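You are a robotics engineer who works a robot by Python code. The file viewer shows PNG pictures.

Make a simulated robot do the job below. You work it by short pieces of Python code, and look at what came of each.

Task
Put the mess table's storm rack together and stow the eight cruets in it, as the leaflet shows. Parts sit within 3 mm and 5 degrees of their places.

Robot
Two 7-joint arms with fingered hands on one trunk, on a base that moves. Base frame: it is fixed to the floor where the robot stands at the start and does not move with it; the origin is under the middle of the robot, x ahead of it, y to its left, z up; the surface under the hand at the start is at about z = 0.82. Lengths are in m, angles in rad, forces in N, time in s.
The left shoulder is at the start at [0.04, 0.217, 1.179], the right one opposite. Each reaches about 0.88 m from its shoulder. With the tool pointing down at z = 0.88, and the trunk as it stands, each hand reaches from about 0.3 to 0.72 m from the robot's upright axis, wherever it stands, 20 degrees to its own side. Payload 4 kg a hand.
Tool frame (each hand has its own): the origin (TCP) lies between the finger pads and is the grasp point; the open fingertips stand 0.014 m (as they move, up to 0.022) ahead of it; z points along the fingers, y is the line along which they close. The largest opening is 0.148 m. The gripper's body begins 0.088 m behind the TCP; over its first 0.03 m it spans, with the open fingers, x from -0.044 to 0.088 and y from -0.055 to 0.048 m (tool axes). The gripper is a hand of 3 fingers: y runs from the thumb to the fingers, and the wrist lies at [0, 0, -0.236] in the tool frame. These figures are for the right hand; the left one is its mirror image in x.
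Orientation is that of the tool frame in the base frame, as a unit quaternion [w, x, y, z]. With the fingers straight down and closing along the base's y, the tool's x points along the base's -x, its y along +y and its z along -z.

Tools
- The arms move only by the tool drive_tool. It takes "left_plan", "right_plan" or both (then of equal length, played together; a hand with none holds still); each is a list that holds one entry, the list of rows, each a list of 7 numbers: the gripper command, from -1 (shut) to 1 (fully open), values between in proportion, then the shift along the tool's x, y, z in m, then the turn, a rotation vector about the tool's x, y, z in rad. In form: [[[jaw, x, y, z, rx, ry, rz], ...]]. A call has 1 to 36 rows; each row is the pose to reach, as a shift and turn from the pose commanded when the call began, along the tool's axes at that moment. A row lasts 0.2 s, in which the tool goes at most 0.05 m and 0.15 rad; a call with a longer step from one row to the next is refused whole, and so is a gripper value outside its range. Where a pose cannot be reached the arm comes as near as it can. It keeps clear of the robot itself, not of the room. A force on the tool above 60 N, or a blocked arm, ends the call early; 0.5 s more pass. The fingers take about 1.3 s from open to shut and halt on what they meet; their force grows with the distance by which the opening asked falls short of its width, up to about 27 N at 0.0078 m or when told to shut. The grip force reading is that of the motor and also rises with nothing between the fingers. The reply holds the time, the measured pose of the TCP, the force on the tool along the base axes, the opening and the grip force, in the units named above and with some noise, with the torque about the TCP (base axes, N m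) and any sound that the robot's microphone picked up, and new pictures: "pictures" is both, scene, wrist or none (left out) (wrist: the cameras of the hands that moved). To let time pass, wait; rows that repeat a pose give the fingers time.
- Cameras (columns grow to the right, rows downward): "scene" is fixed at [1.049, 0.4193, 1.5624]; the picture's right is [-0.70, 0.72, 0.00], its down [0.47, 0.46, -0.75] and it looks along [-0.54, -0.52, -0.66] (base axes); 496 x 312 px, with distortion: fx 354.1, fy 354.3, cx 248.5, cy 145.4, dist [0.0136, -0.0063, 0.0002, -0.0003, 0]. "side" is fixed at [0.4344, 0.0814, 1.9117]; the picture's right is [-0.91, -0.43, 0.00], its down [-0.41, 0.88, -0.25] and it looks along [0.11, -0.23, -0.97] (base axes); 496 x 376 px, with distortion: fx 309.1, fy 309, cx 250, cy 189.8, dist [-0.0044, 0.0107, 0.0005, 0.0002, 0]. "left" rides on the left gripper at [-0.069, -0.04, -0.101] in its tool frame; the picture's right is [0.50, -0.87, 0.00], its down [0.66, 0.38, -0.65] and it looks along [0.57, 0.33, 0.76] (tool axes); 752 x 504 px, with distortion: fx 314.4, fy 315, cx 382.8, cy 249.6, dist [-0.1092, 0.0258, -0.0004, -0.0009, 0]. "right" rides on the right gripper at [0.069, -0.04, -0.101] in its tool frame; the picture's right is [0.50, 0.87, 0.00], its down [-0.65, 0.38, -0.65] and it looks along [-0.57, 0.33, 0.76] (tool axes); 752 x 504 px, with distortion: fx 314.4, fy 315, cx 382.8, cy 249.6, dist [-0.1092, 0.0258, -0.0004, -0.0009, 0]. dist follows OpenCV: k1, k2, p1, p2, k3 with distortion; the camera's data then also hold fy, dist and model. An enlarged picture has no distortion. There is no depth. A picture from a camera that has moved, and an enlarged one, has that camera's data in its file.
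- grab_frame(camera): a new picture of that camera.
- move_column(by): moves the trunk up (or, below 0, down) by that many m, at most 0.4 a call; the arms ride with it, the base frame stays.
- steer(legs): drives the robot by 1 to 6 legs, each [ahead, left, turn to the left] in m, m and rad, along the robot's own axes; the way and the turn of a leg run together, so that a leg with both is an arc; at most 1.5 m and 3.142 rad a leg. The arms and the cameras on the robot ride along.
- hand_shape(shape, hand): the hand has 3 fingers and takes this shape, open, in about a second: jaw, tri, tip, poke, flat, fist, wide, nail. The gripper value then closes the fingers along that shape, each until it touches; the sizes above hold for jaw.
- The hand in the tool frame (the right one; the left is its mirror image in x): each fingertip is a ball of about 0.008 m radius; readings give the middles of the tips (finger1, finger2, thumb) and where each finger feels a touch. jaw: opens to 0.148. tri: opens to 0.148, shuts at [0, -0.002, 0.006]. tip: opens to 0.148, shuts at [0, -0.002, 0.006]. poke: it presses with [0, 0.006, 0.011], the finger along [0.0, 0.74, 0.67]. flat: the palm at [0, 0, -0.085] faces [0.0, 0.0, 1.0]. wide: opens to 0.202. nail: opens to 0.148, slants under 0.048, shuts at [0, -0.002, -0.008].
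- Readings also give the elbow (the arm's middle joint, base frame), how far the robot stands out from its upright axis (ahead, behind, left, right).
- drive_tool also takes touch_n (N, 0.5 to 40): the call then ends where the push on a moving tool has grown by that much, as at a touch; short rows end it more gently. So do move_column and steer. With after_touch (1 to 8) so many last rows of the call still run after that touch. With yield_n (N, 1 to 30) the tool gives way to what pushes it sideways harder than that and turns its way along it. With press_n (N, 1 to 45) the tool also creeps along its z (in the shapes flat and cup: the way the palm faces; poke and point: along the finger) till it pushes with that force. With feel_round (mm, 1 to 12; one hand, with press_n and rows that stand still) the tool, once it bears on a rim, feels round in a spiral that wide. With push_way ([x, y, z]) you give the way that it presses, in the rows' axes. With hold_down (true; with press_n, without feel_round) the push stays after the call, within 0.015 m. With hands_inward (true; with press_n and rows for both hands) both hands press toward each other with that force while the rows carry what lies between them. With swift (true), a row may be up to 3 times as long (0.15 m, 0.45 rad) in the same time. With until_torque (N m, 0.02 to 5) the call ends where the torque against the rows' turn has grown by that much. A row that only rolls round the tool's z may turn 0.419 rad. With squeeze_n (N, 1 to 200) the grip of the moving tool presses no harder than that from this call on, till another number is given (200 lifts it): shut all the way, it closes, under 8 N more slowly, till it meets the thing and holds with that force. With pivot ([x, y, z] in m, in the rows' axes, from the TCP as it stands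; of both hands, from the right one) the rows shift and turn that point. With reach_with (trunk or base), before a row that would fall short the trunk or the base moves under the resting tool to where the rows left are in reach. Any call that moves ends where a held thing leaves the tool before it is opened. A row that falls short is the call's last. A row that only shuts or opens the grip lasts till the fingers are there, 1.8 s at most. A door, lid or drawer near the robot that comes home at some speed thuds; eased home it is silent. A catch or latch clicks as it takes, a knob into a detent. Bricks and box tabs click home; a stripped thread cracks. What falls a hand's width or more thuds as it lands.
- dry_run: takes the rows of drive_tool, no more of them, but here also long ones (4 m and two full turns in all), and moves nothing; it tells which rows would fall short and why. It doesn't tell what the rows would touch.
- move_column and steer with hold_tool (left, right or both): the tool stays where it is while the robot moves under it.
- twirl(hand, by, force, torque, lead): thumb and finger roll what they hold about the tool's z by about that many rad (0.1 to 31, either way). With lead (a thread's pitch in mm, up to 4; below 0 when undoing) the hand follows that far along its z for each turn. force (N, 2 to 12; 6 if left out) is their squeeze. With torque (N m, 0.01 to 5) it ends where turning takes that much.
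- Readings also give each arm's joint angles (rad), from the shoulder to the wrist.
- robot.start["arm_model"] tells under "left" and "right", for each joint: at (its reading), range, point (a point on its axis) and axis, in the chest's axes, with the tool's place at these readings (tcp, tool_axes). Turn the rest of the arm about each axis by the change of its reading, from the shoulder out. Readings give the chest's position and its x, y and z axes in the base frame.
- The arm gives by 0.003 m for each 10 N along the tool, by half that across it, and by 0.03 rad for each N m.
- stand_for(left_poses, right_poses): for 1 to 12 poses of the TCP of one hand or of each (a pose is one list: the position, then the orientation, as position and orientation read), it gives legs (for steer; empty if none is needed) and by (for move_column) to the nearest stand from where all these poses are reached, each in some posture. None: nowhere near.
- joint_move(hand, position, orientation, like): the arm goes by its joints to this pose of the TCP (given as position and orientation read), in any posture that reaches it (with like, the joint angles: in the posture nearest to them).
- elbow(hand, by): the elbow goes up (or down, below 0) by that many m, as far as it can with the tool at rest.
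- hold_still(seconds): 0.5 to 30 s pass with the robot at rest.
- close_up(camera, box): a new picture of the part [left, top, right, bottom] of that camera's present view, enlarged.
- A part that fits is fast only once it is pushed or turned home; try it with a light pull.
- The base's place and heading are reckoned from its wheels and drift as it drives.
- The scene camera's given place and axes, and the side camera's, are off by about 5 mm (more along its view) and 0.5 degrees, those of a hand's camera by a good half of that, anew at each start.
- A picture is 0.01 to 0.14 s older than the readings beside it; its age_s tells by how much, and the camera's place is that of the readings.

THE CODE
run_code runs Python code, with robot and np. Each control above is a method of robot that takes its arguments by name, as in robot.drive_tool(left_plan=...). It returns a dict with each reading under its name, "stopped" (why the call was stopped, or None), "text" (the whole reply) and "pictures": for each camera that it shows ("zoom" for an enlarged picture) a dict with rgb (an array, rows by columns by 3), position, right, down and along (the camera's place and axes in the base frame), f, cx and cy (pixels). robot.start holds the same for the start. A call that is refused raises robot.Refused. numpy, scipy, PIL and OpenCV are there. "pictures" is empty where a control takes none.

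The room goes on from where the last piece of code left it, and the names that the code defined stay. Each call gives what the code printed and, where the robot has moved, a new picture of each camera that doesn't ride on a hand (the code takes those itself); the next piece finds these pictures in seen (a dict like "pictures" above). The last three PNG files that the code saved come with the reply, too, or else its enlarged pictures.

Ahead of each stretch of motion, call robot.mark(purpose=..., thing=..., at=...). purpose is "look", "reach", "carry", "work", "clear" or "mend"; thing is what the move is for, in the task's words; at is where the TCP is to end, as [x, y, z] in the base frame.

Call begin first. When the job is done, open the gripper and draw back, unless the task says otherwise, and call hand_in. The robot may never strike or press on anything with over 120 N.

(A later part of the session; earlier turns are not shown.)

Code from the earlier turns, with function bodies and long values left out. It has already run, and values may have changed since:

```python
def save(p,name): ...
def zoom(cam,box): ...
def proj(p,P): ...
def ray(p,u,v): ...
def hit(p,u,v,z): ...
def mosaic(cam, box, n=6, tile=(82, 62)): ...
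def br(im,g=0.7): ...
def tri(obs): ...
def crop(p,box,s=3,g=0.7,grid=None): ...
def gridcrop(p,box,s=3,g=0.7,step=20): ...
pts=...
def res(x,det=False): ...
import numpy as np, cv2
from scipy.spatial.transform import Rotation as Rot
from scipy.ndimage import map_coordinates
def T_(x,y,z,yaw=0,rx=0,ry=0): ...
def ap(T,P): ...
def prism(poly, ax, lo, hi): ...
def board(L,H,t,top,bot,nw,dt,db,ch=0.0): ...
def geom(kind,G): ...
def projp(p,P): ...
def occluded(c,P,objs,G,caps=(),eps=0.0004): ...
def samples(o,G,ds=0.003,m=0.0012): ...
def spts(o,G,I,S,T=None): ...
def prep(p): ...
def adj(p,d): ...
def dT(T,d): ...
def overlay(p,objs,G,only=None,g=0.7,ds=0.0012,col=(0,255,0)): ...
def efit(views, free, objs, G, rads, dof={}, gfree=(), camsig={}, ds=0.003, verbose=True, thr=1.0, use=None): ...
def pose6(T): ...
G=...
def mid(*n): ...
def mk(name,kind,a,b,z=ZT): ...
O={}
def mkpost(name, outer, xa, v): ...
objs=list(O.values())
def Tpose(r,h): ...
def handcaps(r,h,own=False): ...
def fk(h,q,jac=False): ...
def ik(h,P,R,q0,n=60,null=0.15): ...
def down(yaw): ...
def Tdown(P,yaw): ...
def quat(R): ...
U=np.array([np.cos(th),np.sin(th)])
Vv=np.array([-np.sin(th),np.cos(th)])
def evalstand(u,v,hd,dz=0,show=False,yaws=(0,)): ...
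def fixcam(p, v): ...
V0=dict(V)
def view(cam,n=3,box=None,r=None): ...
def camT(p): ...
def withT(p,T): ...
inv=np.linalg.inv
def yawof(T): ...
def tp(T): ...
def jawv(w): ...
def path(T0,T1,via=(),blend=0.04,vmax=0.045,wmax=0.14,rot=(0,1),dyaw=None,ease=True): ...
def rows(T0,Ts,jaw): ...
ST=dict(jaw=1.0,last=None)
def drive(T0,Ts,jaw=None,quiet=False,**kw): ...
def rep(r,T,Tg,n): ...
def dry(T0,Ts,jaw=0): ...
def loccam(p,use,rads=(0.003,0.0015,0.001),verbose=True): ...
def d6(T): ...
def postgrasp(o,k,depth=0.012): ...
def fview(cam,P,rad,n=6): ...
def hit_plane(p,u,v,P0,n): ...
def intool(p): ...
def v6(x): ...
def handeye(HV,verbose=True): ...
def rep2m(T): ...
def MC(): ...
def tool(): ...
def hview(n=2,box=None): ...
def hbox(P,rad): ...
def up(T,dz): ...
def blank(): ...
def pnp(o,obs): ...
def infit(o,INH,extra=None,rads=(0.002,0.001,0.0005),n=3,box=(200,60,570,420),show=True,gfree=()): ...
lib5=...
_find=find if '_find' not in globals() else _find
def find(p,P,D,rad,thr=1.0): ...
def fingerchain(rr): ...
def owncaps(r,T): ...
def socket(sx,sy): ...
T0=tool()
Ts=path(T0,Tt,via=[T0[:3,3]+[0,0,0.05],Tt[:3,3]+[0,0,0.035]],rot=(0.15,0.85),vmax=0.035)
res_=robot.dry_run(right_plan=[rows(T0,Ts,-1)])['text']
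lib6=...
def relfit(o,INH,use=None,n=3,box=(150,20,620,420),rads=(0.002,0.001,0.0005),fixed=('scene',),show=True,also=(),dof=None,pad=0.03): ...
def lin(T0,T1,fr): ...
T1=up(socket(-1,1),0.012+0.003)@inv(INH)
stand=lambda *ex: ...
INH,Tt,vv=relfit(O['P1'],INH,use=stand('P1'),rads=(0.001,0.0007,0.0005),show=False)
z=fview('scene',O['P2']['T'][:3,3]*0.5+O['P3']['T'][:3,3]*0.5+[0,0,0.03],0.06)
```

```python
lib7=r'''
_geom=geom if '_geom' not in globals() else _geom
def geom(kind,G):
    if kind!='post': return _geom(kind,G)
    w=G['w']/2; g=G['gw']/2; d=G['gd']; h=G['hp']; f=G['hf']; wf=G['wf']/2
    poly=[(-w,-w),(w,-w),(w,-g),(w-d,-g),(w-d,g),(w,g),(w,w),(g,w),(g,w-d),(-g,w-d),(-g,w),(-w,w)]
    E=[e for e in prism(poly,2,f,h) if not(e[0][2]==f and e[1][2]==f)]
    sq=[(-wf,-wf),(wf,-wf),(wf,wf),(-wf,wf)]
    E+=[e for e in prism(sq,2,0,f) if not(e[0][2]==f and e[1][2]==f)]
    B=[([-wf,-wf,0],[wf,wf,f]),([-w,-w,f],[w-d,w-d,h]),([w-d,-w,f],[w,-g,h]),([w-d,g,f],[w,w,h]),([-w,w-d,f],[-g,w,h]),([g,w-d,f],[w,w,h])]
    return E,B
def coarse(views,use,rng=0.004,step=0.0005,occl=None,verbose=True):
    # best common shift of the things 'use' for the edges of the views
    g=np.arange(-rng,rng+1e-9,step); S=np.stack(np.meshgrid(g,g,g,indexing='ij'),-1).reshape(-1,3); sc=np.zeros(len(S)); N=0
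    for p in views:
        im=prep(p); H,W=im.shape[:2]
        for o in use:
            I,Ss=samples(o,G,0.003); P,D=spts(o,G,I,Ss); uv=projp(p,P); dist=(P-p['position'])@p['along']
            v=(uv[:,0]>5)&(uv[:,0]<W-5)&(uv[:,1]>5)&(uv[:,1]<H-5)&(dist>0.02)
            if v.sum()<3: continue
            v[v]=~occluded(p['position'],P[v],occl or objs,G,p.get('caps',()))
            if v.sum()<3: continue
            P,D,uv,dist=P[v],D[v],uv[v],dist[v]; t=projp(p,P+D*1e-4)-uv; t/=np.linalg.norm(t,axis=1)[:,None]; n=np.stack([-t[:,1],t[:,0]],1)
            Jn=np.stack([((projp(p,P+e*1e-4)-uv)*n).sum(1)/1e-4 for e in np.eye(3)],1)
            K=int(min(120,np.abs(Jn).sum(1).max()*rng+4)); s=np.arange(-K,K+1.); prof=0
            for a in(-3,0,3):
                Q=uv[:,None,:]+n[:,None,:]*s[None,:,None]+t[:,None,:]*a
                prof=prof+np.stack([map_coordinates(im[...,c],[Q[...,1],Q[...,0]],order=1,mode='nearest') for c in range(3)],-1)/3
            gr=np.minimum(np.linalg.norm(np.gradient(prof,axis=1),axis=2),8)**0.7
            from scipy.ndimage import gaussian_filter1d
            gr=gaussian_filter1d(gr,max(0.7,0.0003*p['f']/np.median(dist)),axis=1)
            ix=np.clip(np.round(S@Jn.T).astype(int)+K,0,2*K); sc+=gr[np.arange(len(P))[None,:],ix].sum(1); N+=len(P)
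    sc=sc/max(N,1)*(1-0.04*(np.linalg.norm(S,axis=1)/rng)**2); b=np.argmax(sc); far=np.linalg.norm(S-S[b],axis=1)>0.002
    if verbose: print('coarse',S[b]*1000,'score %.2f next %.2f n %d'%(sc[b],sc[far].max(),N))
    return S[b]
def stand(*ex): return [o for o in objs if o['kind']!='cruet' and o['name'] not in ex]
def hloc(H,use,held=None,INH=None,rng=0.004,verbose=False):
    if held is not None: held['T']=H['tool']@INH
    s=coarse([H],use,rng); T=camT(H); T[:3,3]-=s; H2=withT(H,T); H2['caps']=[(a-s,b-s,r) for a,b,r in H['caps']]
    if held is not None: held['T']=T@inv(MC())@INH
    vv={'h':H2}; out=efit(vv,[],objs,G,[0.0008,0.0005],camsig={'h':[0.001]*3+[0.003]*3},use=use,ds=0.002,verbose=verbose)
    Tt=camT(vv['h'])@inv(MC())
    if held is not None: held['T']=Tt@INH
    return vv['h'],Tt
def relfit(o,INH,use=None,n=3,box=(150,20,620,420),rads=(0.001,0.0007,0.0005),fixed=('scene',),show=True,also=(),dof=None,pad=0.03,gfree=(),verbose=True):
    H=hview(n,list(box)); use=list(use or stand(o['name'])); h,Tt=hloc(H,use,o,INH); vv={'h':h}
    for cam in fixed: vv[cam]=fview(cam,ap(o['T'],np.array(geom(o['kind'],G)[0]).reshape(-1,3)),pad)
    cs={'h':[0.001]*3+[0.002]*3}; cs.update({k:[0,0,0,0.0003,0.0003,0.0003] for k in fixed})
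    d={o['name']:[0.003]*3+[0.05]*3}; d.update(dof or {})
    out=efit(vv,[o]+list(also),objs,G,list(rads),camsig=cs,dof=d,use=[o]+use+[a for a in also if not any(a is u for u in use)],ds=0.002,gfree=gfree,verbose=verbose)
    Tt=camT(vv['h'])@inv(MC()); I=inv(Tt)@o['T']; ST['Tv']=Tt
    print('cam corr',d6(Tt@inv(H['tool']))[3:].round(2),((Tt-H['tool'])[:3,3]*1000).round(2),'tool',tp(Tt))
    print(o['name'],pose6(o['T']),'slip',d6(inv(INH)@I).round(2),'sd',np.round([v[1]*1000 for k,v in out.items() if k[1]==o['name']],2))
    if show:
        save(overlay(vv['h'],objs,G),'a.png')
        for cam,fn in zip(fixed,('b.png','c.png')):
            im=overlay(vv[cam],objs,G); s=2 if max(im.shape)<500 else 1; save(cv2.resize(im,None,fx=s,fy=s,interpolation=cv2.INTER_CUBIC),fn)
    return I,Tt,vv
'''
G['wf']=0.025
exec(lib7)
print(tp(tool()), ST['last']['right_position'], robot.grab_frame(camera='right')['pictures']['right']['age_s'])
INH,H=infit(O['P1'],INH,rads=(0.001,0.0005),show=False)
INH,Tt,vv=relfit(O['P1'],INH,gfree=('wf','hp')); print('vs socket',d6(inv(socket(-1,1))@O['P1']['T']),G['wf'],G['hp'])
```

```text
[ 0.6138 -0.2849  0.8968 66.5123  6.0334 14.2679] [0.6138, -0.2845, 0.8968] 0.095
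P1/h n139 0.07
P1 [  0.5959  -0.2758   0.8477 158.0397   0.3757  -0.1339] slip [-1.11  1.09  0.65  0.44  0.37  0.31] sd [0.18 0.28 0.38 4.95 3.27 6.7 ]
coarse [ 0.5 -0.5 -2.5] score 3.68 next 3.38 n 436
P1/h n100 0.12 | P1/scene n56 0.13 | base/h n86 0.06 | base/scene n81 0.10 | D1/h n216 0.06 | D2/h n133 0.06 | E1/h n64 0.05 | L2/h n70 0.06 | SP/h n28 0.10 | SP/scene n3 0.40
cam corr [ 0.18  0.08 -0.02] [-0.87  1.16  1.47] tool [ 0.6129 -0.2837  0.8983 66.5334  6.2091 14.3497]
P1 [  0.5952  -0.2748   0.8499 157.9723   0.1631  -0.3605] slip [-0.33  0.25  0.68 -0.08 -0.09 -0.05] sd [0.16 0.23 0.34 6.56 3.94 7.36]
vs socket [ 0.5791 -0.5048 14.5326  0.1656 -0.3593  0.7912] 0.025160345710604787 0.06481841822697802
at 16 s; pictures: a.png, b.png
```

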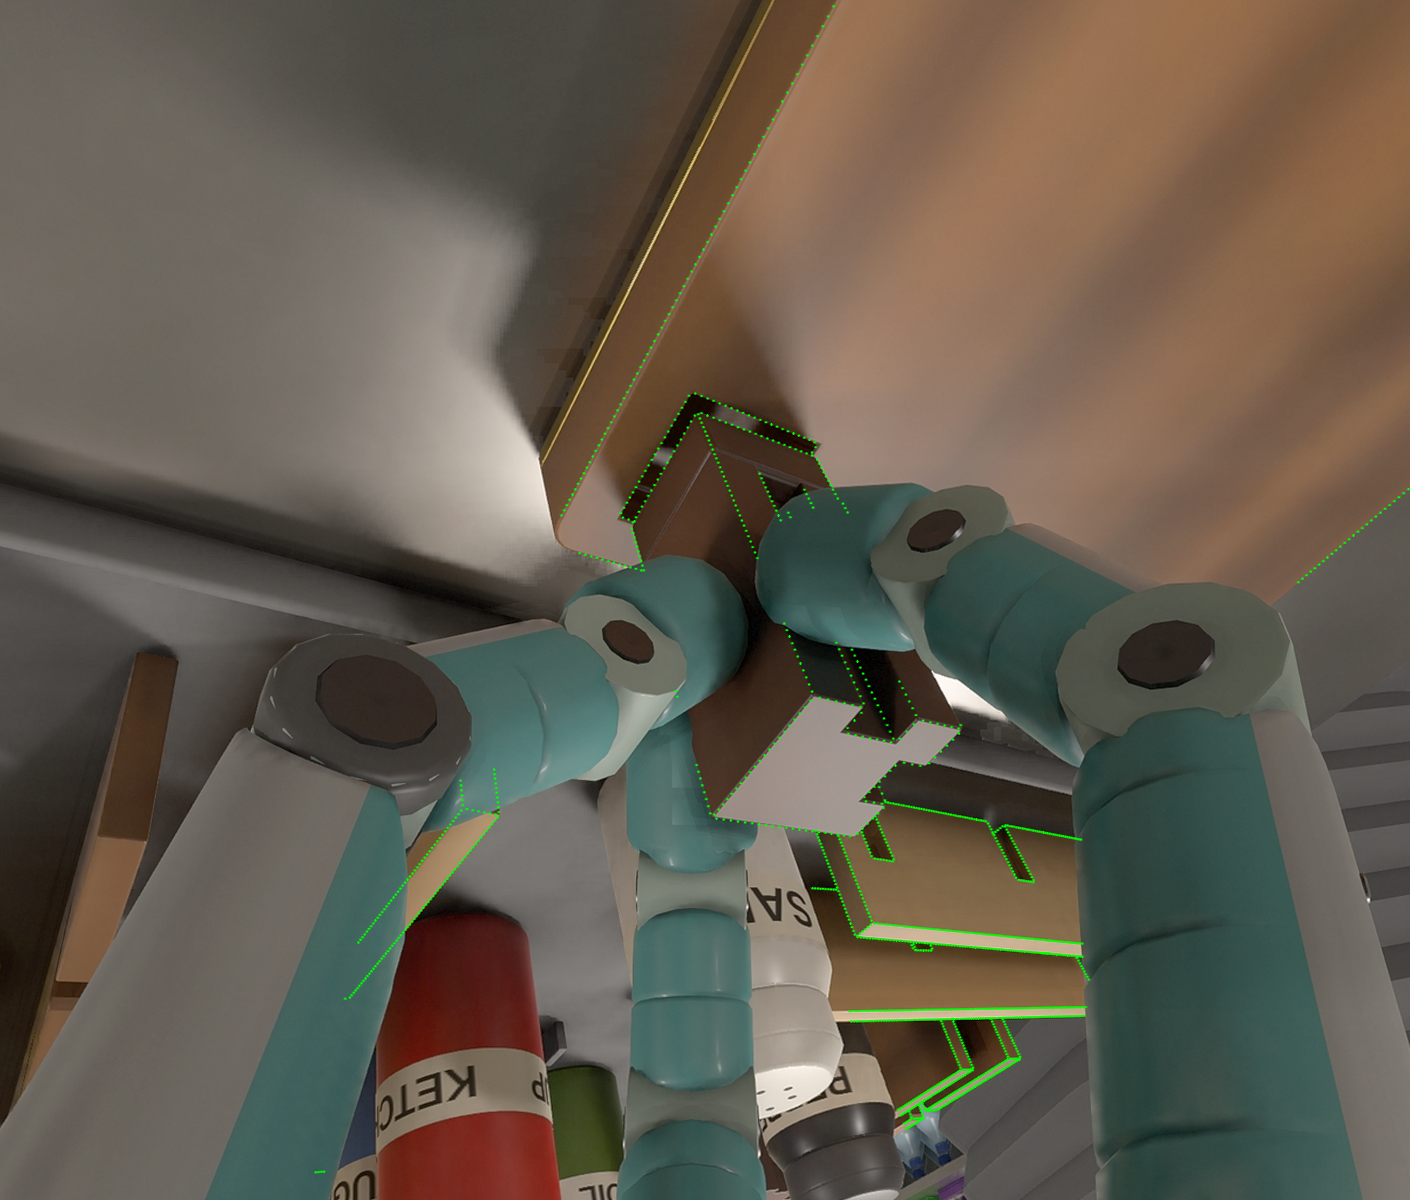

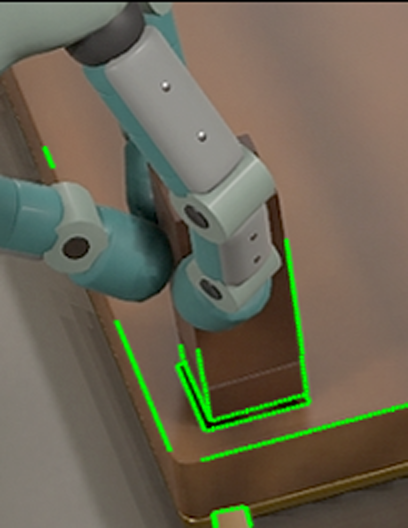

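```python
lib8=r'''
def drive(T0,Ts,jaw=None,quiet=False,**kw):
    jaw=ST['jaw'] if jaw is None else jaw
    R=rows(T0,Ts,jaw); r=robot.drive_tool(right_plan=[R],**kw); ST['jaw']=R[-1][0]; ST['last']=r
    Tm=tool(); ST['cmd']=Ts[-1].copy() if r['stopped'] is None else Tm; ST['T']=ST['cmd']
    if not quiet: rep(r,Tm,Ts[-1],len(R))
    return r
def hview(n=2,box=None):
    p=view('right',n,box); Trep=camT(p); T=ST['cmd'].copy(); q=withT(p,T@MC()); q['rep']=Trep; q['tool']=T; q['caps']=owncaps(ST['last'],T); return q
'''
exec(lib8)
S=socket(-1,1)
Ts=[up(S,z)@inv(INH) for z in (0.0135,0.010,0.006,0.002,0.0,-0.002,-0.004)]
r=drive(Tt,Ts,touch_n=4)
INH,Tt,vv=relfit(O['P1'],INH); print('vs socket',d6(inv(socket(-1,1))@O['P1']['T']))
```

```text
t=18.0 n=7 stop=stopped in row 7 (right hand): the force on the tool changed by as much as was asked; the commanded pose now lies on the row's line, as far along as the tool got tool=[ 0.6144 -0.2852  0.8833 65.4336  6.0451 13.8052] err=[ 1.6 -0.5  3.4] [-0.44 -0.03 -0.25] F=[0.6, -1.1, 0.9] M=[0.01, 0.04, -0.02] w=0.0123 gf=13.8
   ['right_touch: [[0.0119, 0.0084, 0.0046], [-0.0136, 0.0113, 0.0041], [0.0, 0.0064, 0.0054]]', "right joints allow a turn about the tool's z of: [3.142, -2.967]", "stopped in row 7 (right hand): the force on the tool changed by as much as was asked; the commanded pose now lies on the row's line, as far along as the tool got"]
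   q [1.621, 1.021, -1.89, 1.225, -1.895, 1.862, -0.003] tips [[0.0168, 0.0089, 0.0049], [-0.0188, 0.0108, 0.0037], [0.0004, -0.001, 0.005]]
coarse [-0.5  0.5 -2. ] score 3.69 next 3.34 n 437
P1/h n69 0.10 | P1/scene n23 0.15 | base/h n70 0.10 | base/scene n71 0.21 | D1/h n222 0.07 | D2/h n106 0.07 | E1/h n63 0.05 | L2/h n70 0.07 | SP/h n67 0.12 | SP/scene n27 0.16
cam corr [0.07 0.17 0.05] [0.24 0.3  1.3 ] tool [ 0.6146 -0.2849  0.8846 65.4849  6.1037 13.9851]
P1 [  0.5962  -0.276    0.8366 157.2516   0.6039  -0.9103] slip [ 0.98  0.42  0.51  0.21 -0.92  0.27] sd [ 0.28  0.59  0.35  9.14  6.01 13.28]
vs socket [-0.7747  0.1668  1.2087  0.6045 -0.9099  0.0748]
at 18 s; pictures: scene, side, a.png, b.png
```

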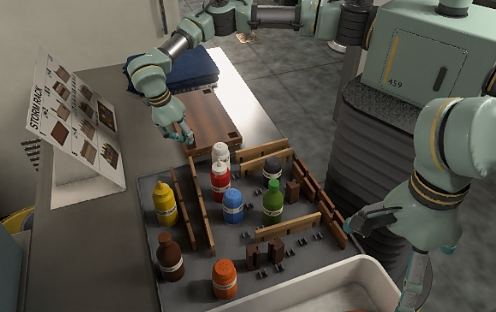

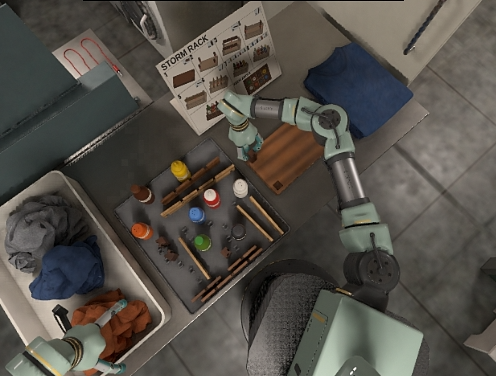

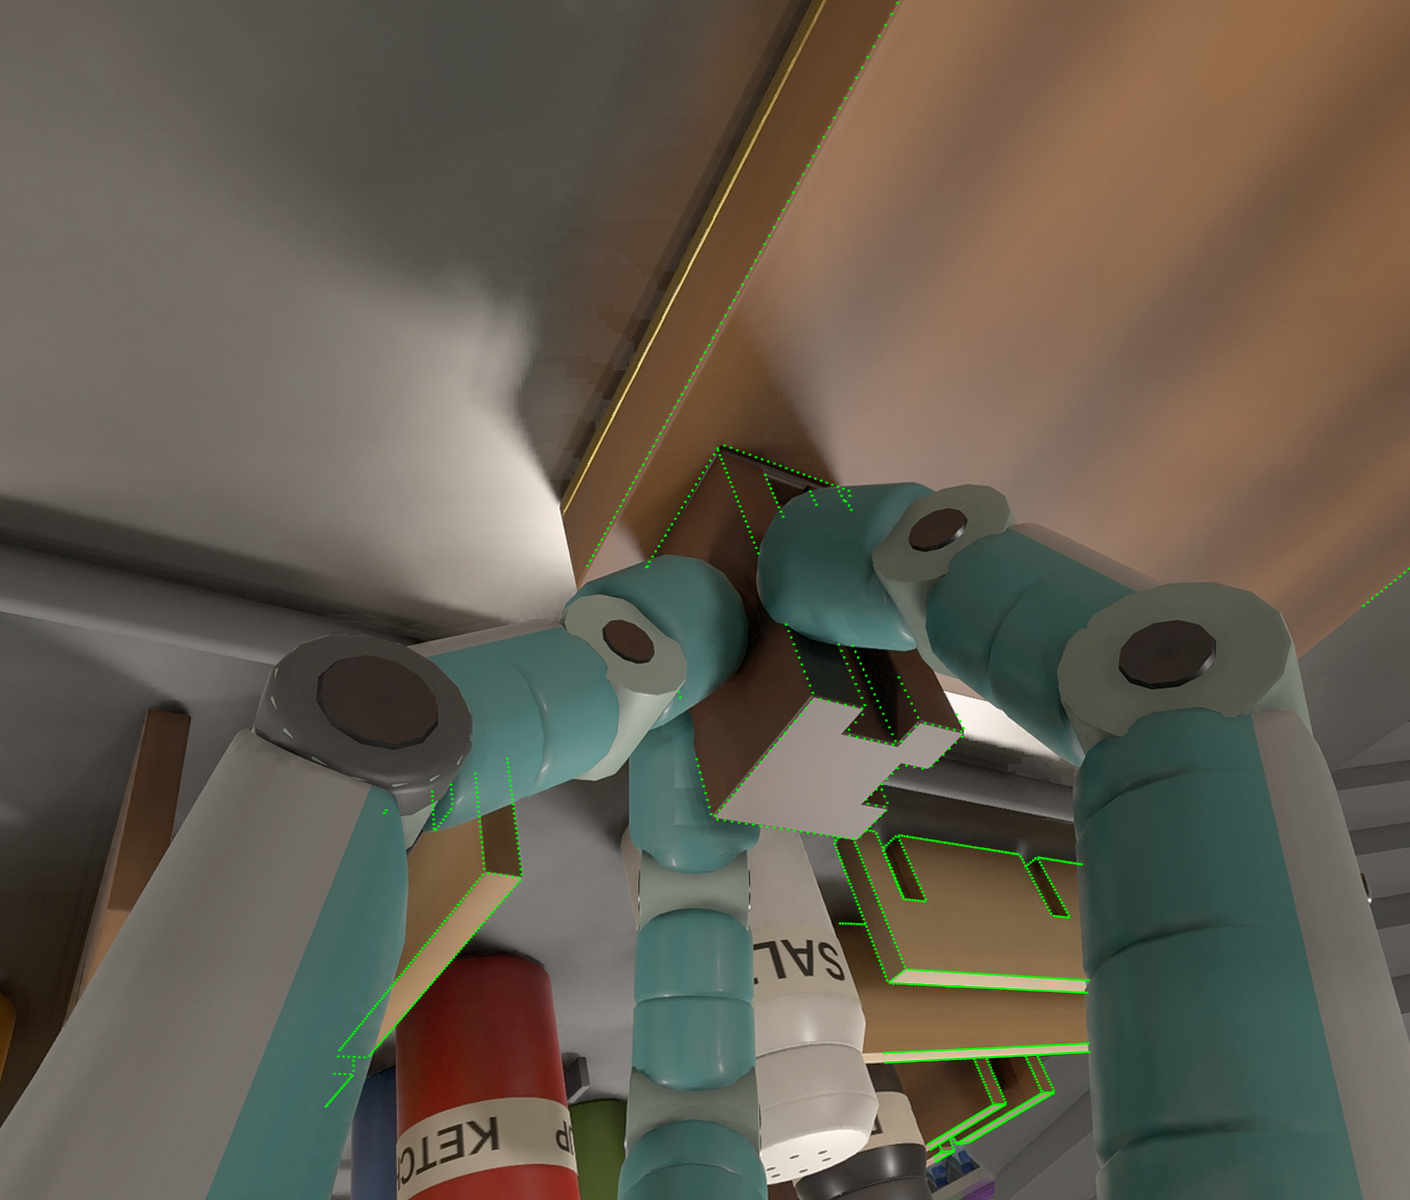

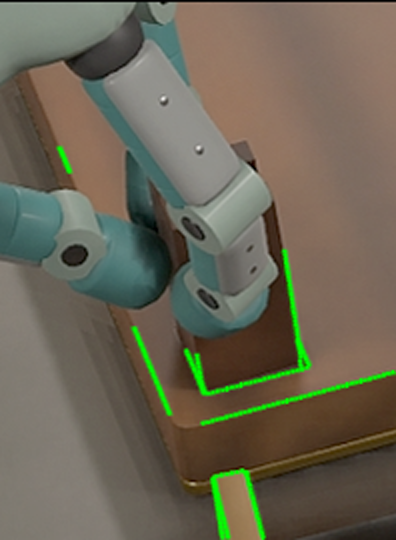

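```python
PROF=dict(shaker=[(0,0.022),(0.002,0.0238),(0.062,0.0238),(0.067,0.0215),(0.069,0.0198),(0.084,0.0198),(0.0905,0.0165)],
 squeeze=[(0,0.022),(0.002,0.0238),(0.088,0.0238),(0.097,0.0175),(0.098,0.0175),(0.112,0.0175),(0.114,0.015),(0.1145,0.005),(0.139,0.002)],
 bottle=[(0,0.022),(0.002,0.0238),(0.078,0.0238),(0.088,0.020),(0.105,0.0095),(0.116,0.0095),(0.1165,0.0122),(0.135,0.0122)])
CT=dict(salt='shaker',pepper='shaker',sugar='shaker',chilli='shaker',oil='bottle',brown='bottle',ketch='squeeze',must='squeeze')
tops={k:tri([(V0[v],*uv) for v,uv in pts[k].items()])[0] for k in CT}
for k in CT: O[k]['T']=T_(tops[k][0],tops[k][1],0.8262); O[k]['prof']=PROF[CT[k]]; print(k,tops[k])
def silh(p,o,sc=4):
    H,W=p['rgb'].shape[:2]; m=np.zeros((H,W),np.uint8); a=np.linspace(0,2*np.pi,48,endpoint=False); pr=o['prof']
    C=[projp(p,ap(o['T'],np.stack([r*np.cos(a),r*np.sin(a),0*a+z],1))) for z,r in pr]
    for c0,c1 in zip(C[:-1],C[1:]): cv2.fillConvexPoly(m,cv2.convexHull(np.round(np.vstack([c0,c1])*16).astype(np.int32)),255,cv2.LINE_AA,4)
    return m
def ovc(p,ks,im=None):
    im=br(p).copy() if im is None else im
    for k in ks:
        if (O[k]['T'][:3,3]-p['position'])@p['along']<0.03: continue
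        cs,_=cv2.findContours((silh(p,O[k])>127).astype(np.uint8),cv2.RETR_EXTERNAL,cv2.CHAIN_APPROX_NONE)
        for c in cs:
            for u in c[::4,0]: cv2.circle(im,tuple(int(t) for t in u),1,(0,255,255),-1)
    return im
save(ovc(V0['C0'],CT)[340:1330,130:1000],'a.png'); save(ovc(V0['R0'],CT)[400:1220,260:1080],'b.png')
```

```text
salt [ 0.5833 -0.1521  0.9178]
pepper [ 0.5231 -0.0111  0.9184]
sugar [ 0.677  -0.0029  0.9178]
chilli [0.8204 0.1231 0.9176]
oil [0.6132 0.0711 0.9606]
brown [0.8746 0.0126 0.9614]
ketch [ 0.6529 -0.0745  0.9658]
must [ 0.7968 -0.1154  0.9655]
at 18 s; pictures: a.png, b.png
```

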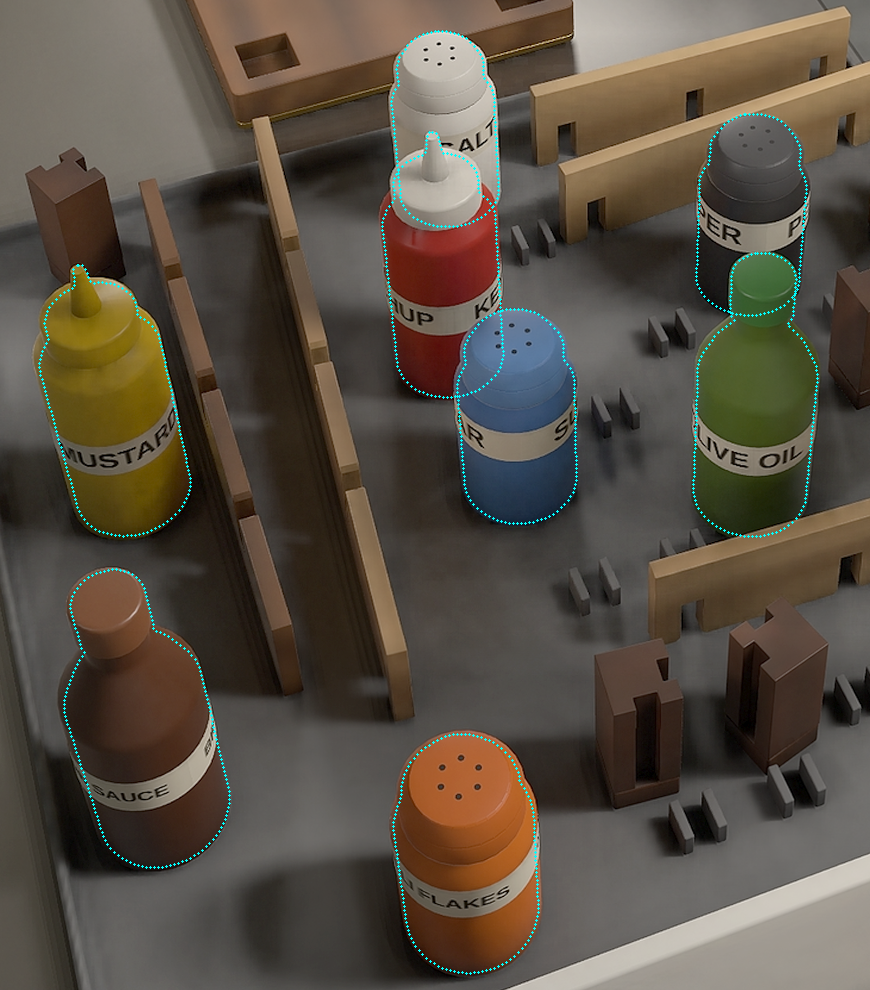

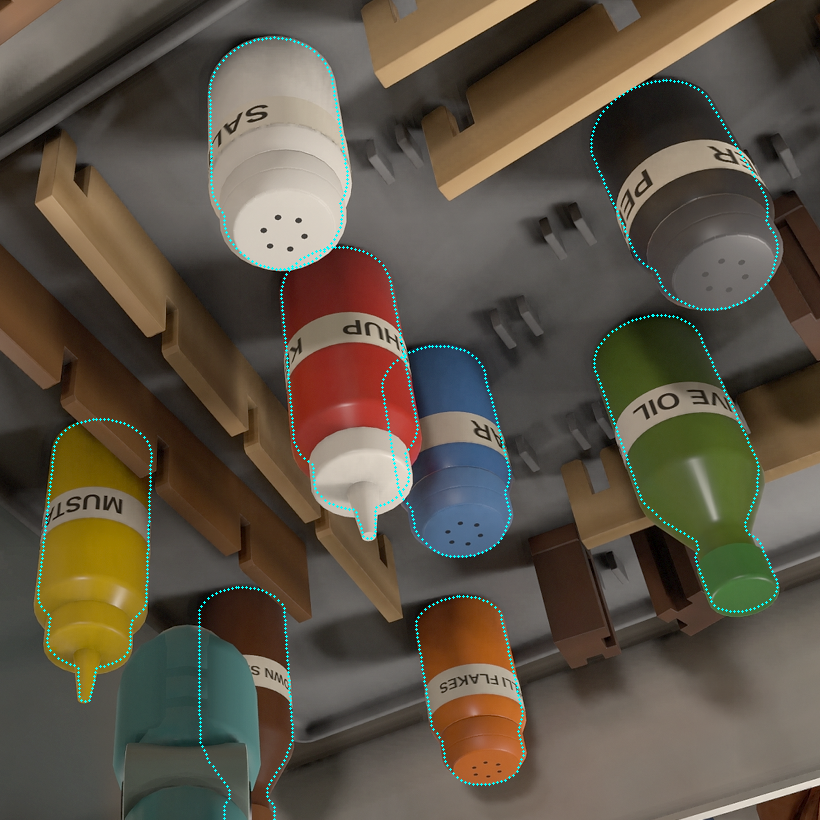

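```python
PROF=dict(shaker=[(0,0.022),(0.002,0.024),(0.066,0.024),(0.071,0.0205),(0.072,0.0198),(0.086,0.0198),(0.0916,0.0165)],
 squeeze=[(0,0.022),(0.002,0.024),(0.091,0.024),(0.099,0.018),(0.100,0.018),(0.1135,0.018),(0.1155,0.0155),(0.116,0.005),(0.1395,0.002)],
 bottle=[(0,0.022),(0.002,0.024),(0.081,0.024),(0.090,0.020),(0.106,0.0095),(0.116,0.0095),(0.1165,0.0126),(0.135,0.0126)])
for k in CT: O[k]['prof']=PROF[CT[k]]
lib9=r'''
FD=np.array([[0.866,0.5],[-0.866,0.5],[0,-1.]])
def handsph(w):
    rr=w/2+0.008; S=[]; lab=[]
    for i,d in enumerate(FD):
        k,t=fingerchain(rr); dj=k+(t-k)*0.55+[0.003,0.002]; b=np.array([0.04,-0.088])
        for a,c,r0,r1,nm in ((b,k,0.012,0.0125,'prox'),(k,dj,0.0125,0.011,'mid'),(dj,t,0.011,0.009,'tip')):
            for f in np.linspace(0,1,6): q=a+(c-a)*f; S.append([*(d*q[0]),q[1],r0+(r1-r0)*f]); lab.append(['f1','f2','th'][i]+nm)
        S.append([*(d*0.038),-0.105,0.02]); lab.append('lobe')
    for a in np.arange(0,6.28,0.4):
        for r_ in (0.012,0.028): S.append([r_*np.cos(a),r_*np.sin(a),-0.101,0.016]); lab.append('palm')
    for z in (-0.15,-0.19,-0.236): S.append([0,0,z,0.055]); lab.append('wrist')
    S.append([0.071,-0.041,-0.106,0.019]); lab.append('cam')
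    for f in (0.5,0.65,0.8): S.append([0.071*f,-0.041*f,-0.115,0.012]); lab.append('cam')
    return np.array(S),lab
def sdf(o,P):
    Q=ap(inv(o['T']),P)
    if o['kind']=='cruet':
        pr=np.array([(0,0)]+list(o['prof'])+[(o['prof'][-1][0],0)]); X=np.stack([Q[:,2],np.hypot(Q[:,0],Q[:,1])],1); d=np.full(len(P),9.)
        for a,b in zip(pr[:-1],pr[1:]):
            t=np.clip((X-a)@(b-a)/((b-a)@(b-a)),0,1); d=np.minimum(d,np.linalg.norm(X-a-t[:,None]*(b-a),axis=1))
        ins=(X[:,0]>0)&(X[:,0]<pr[-1,0])&(X[:,1]<np.interp(X[:,0],pr[1:-1,0],pr[1:-1,1])); return np.where(ins,-d,d)
    d=np.full(len(P),9.)
    for lo,hi in geom(o['kind'],G)[1]:
        e=np.maximum(np.array(lo)-Q,Q-np.array(hi)); d=np.minimum(d,np.linalg.norm(np.maximum(e,0),axis=1)+np.minimum(e.max(1),0))
    return d
def envd(P):
    u=P[:,:2]@U; v=P[:,:2]@Vv
    return dict(table=P[:,2]-0.827,basket=np.hypot(np.maximum(0.540-v,0),np.maximum(P[:,2]-0.95,0)),leaflet=np.where((v<0.12)&(P[:,2]<1.14),((0.862+np.maximum(P[:,2]-0.824,0)*0.57)-u)*0.87,9))
def clear(Ts,w,ex=(),held=None,INH=None,n=3,sub=3):
    Ts=[Ts] if isinstance(Ts,np.ndarray) else Ts; W=np.broadcast_to(w,(len(Ts),)); P=[];R=[];L=[]
    TT=[(Ts[0],W[0],0)]
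    for i in range(1,len(Ts)): TT+=[(T,W[i-1]+(W[i]-W[i-1])*f,i) for f,T in zip(np.arange(1,sub+1)/sub,lin(Ts[i-1],Ts[i],np.arange(1,sub+1)/sub))]
    for T,w_,i in TT:
        S,lab=handsph(w_); P.append(ap(T,S[:,:3])); R.append(S[:,3]); L+=[f'{l}@{i}' for l in lab]
        if held is not None:
            if held['kind']=='cruet':
                a=np.linspace(0,6.28,12); Q=np.vstack([np.stack([r*np.cos(a),r*np.sin(a),0*a+z],1) for z,r in [(0,0.024),(0.02,0.024),(0.04,0.024),(0.06,0.024)]+held['prof'][2:]])
            else: Q=spts(held,G,*samples(held,G,0.006,0.0001),np.eye(4))[0]
            P.append(ap(T@INH,Q)); R.append(np.zeros(len(Q))); L+=[f'held@{i}']*len(Q)
    P=np.vstack(P); R=np.concatenate(R); D={o['name']:sdf(o,P) for o in objs if o['name'] not in ex and o is not held}; D.update({k:v for k,v in envd(P).items() if k not in ex})
    out=sorted((round(float((d-R).min()*1000),1),k,L[np.argmin(d-R)]) for k,d in D.items())
    return out[:n]
'''
exec(lib9)
def postgrasp(o,k,depth=0.013,off=0.0015):
    yaw=np.radians(pose6(o['T'])[3]+90*k); T=Tdown(ap(o['T'],[0,0,G['hp']-depth+0.006]),yaw); T[:3,3]+=T[:3,1]*off; return T
for nm in('P4','P2','P3'):
    for k in(0,-1,1,2):
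        T=postgrasp(O[nm],k); print(nm,k,round(tp(T)[3]),clear([up(T,0.1),T],0.048,ex=(nm,)))
```

```text
P4 0 161 [(7.9, 'E1', 'f2tip@1'), (9.9, 'oil', 'cam@1'), (21.8, 'pepper', 'f1mid@1')]
P4 -1 71 [(5.6, 'oil', 'thmid@1'), (14.2, 'E1', 'f2tip@1'), (22.3, 'pepper', 'f1mid@1')]
P4 1 -109 [(1.1, 'pepper', 'f2mid@1'), (4.0, 'E1', 'thtip@1'), (15.5, 'oil', 'f1mid@1')]
P4 2 -19 [(-2.6, 'oil', 'f2mid@1'), (0.3, 'pepper', 'thmid@1'), (5.2, 'E1', 'f1tip@1')]
P2 0 61 [(10.5, 'chilli', 'thmid@1'), (11.4, 'D3', 'f1tip@1'), (18.6, 'P3', 'f1tip@1')]
P2 -1 -29 [(-2.8, 'chilli', 'f2mid@1'), (1.5, 'P3', 'f1tip@1'), (18.6, 'D3', 'thtip@1')]
P2 1 151 [(3.2, 'P3', 'f2tip@1'), (22.6, 'D3', 'f2tip@1'), (34.4, 'chilli', 'f1tip@1')]
P2 2 -119 [(-9.3, 'P3', 'thtip@1'), (14.0, 'chilli', 'f1mid@1'), (35.9, 'D3', 'f2tip@1')]
P3 0 -98 [(4.5, 'P2', 'f2tip@1'), (19.1, 'D3', 'f2tip@1'), (42.2, 'table', 'f1tip@1')]
P3 -1 172 [(-10.2, 'P2', 'f1tip@1'), (14.3, 'D3', 'f2tip@1'), (31.9, 'oil', 'f2mid@1')]
P3 1 -8 [(10.7, 'D3', 'thtip@1'), (15.2, 'P2', 'f2tip@1'), (30.0, 'oil', 'cam@1')]
P3 2 82 [(-6.2, 'P2', 'thtip@1'), (8.3, 'D3', 'f1tip@1'), (25.2, 'oil', 'f1mid@1')]
at 18 s; pictures: none, as the robot has not moved
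```

```python
def release(T0,w,dz,thing,vmax=0.03,hold=2):
    T1=up(T0,dz); robot.mark(purpose='clear',thing=thing,at=T1[:3,3].tolist())
    Ts=[T0]*hold+path(T0,T1,vmax=vmax); w0=max(0,(ST['jaw']+1)*0.074)
    J=[jawv(w0+(w-w0)*(i+1)/hold) for i in range(hold)]+[jawv(w)]*(len(Ts)-hold)
    return drive(T0,Ts,J,quiet=True,squeeze_n=200)
def go(T0,T1,via,w=None,ex=(),held=None,INH=None,minc=3,do=True,wfr=(0.1,0.6),**kw):
    Ts=path(T0,T1,via=via,**kw); w0=(ST['jaw']+1)*0.074; w=w0 if w is None else w
    Wd=np.interp(np.arange(1,len(Ts)+1)/len(Ts),wfr,[w0,w])
    c=clear([T0]+Ts,np.r_[w0,Wd],ex=ex,held=held,INH=INH,n=4); d=robot.dry_run(right_plan=[rows(T0,Ts,0)])['text'].split('\n')[0]
    print(len(Ts),'rows; clearance',c,d)
    if not do: return
    assert c[0][0]>=minc and d.startswith('every'), 'not driven'
    return drive(T0,Ts,[jawv(x) for x in Wd] if abs(w-w0)>1e-6 else None)
def fixfit(ks,rads=(0.0015,0.0008),dof=None,cams=('scene','side'),show=True,pad=0.04,gfree=(),use=None):
    os_=[O[k] for k in ks]; P=np.vstack([ap(o['T'],np.array(geom(o['kind'],G)[0]).reshape(-1,3)) for o in os_])
    vv={c:fview(c,P,pad) for c in cams}
    out=efit(vv,os_,objs,G,list(rads),dof=dof or {k:[0.003,0.003,0.003,0.02,0.02,0.05] for k in ks},ds=0.002,gfree=gfree,use=use)
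    if show:
        for c,fn in zip(cams,('b.png','c.png')):
            im=overlay(vv[c],objs,G); s=2 if max(im.shape)<500 else 1; save(cv2.resize(im,None,fx=s,fy=s,interpolation=cv2.INTER_CUBIC),fn)
    return vv
r=release(Tt,0.058,0.05,'corner post')
Tg=postgrasp(O['P4'],0); T0=ST['cmd']; Tp=up(Tg,0.03)
robot.mark(purpose='reach',thing='corner post',at=Tg[:3,3].tolist())
O['P1']['T']=socket(-1,1)
r=go(T0,Tp,[[*T0[:2,3],1.03],[*Tg[:2,3],1.03]],w=0.048,rot=(0.1,0.8),blend=0.06)
H=hview(3,[150,20,620,420]); h,Tt=hloc(H,stand('P1'),verbose=True); print(tp(Tt),((Tt-ST['cmd'])[:3,3]*1000).round(1)); save(overlay(h,objs,G),'a.png')
vv=fixfit(['P1']); print(d6(inv(socket(-1,1))@O['P1']['T']))
```

```text
17 rows; clearance [(14.0, 'P4', 'f1tip@17'), (28.1, 'pepper', 'f1tip@17'), (29.2, 'P1', 'f2tip@0'), (29.7, 'E1', 'f2tip@17')] every row is in reach
t=25.5 n=17 stop=None tool=[  0.5288   0.0671   0.9171 160.6156   0.0591  -0.3915] err=[-1.8  1.2  2.9] [ 0.06 -0.39  0.09] F=[-0.4, -0.5, 0.5] M=[0.03, 0.02, -0.01] w=0.0479 gf=0.0
   ["right joints allow a turn about the tool's z of: [3.665, -2.967]"]
   q [1.672, 0.581, -1.787, 2.185, -2.107, 1.665, -0.136] tips [[0.0273, 0.016, 0.0056], [-0.0281, 0.0157, 0.0059], [-0.0004, -0.032, 0.0069]]
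coarse [ 0.5  0.  -3. ] score 3.33 next 2.65 n 546
D1/h n37 0.06 | D2/h n132 0.11 | D3/h n106 0.07 | E1/h n166 0.07 | E2/h n93 0.21 | L2/h n132 0.06 | P4/h n158 0.13
[  0.5302   0.0657   0.9176 160.467    0.0509  -0.1063] [-0.4 -0.2  3.5]
P1/scene n119 0.04
[-0.5331  0.4061  0.8554 -0.0348  0.1773 -0.519 ]
at 26 s; pictures: scene, side, a.png, b.png, c.png
```

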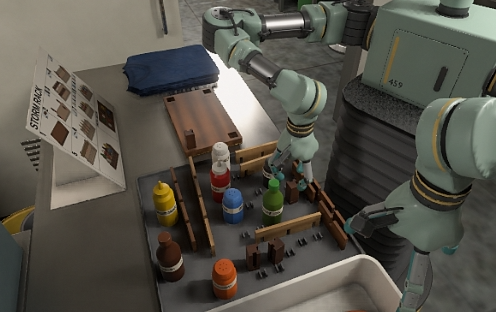

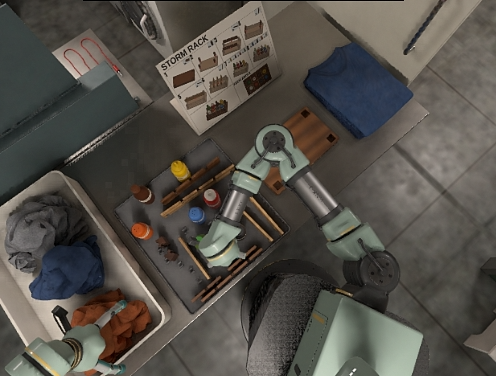

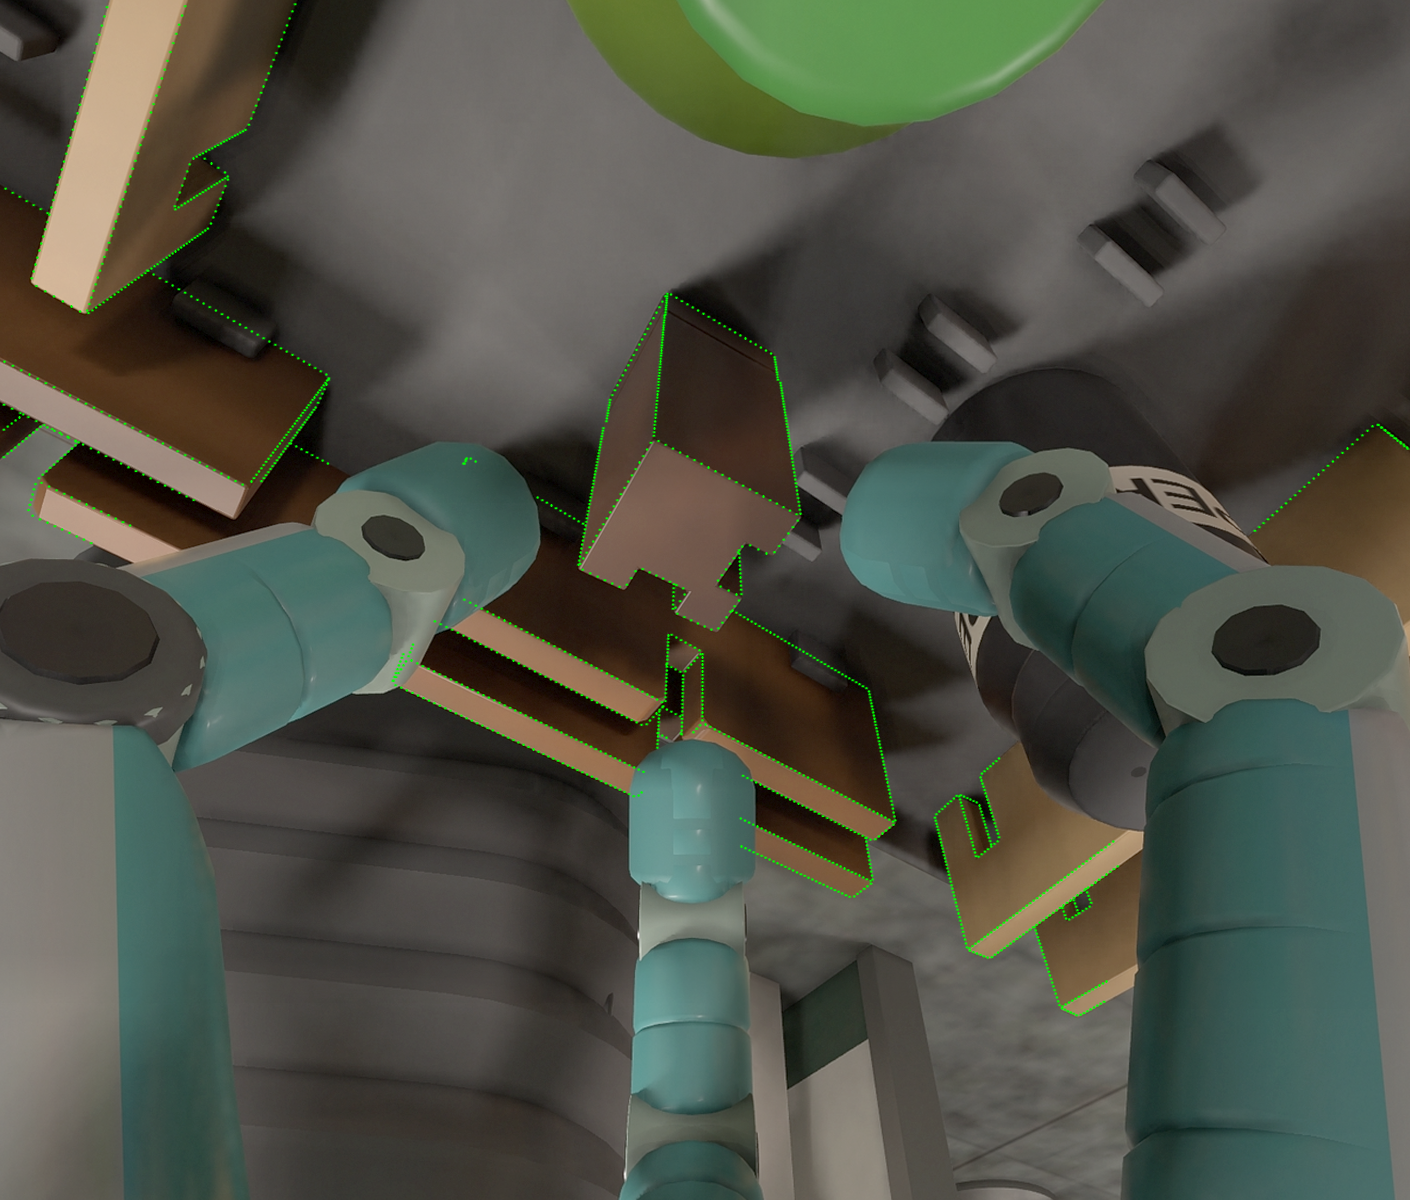

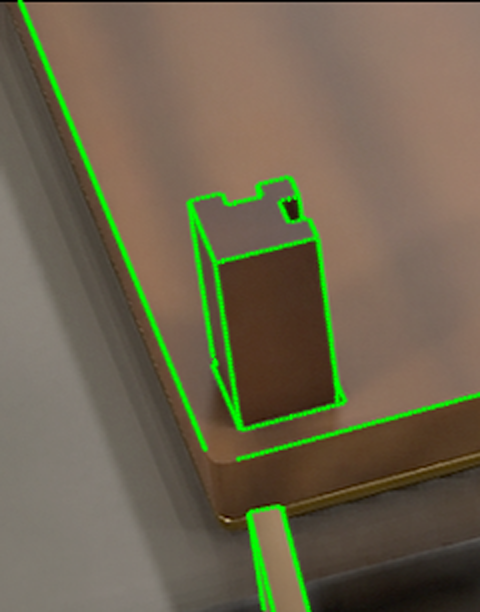

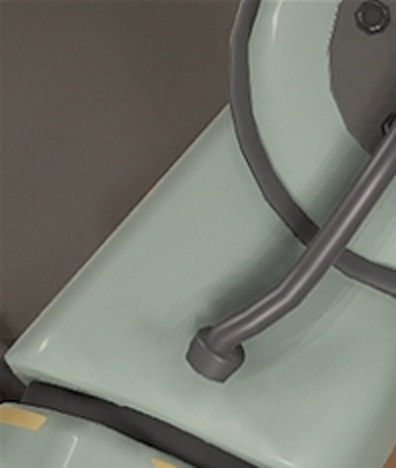

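```python
Ts=path(Tt,Tg,vmax=0.025); n=len(Ts)
r=drive(Tt,Ts+[Tg]*3,[ST['jaw']]*n+[jawv(0.036),jawv(0.030),jawv(0.026)],squeeze_n=14)
INH=inv(Tg)@O['P4']['T']; I0=INH.copy()
INH,Tt,vv=relfit(O['P4'],INH,rads=(0.002,0.001,0.0005)); print(INH)
```

```text
t=28.3 n=6 stop=None tool=[  0.5277   0.0648   0.8804 160.5087   0.0342  -0.2969] err=[-2.9 -1.1 -3.7] [ 0.03 -0.3  -0.02] F=[0.0, 0.6, -0.7] M=[-0.02, 0.0, 0.0] w=0.0324 gf=14.3
   ['right_mean force: [-0.27, -0.17, 0.37]', 'right_touch: [[0.0127, 0.0069, 0.0043], [-0.0124, 0.0074, 0.0041], [-0.0001, -0.011, 0.0032]]', "right joints allow a turn about the tool's z of: [3.665, -3.142]"]
   q [1.6, 0.576, -1.831, 2.168, -2.182, 1.621, -0.113] tips [[0.0185, 0.0071, 0.0044], [-0.0185, 0.0068, 0.0038], [-0.0001, -0.0173, 0.0018]]
coarse [0.  1.5 3. ] score 3.15 next 2.91 n 292
P4/h n65 0.13 | P4/scene n77 0.19 | D1/h n8 0.10 | D2/h n94 0.13 | D3/h n58 0.07 | E1/h n109 0.03 | E1/scene n4 0.12 | E2/h n52 0.19 | L2/h n93 0.04
cam corr [-0.07 -0.16 -0.  ] [-0.01 -1.28 -3.06] tool [  0.5306   0.0646   0.8811 160.5231  -0.0668  -0.1609]
P4 [  0.5308   0.0673   0.8263 159.4652  -1.7411  -2.4268] slip [ 0.85 -1.14  3.09 -1.77 -2.58 -1.1 ] sd [0.34 0.17 0.69 4.56 5.75 7.47]
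[[-0.9988 -0.0198  0.0448 -0.0009]
 [-0.0184  0.9993  0.0313 -0.0026]
 [-0.0454  0.0305 -0.9985  0.0547]
 [ 0.      0.      0.      1.    ]]
at 28 s; pictures: scene, side, a.png, b.png
```

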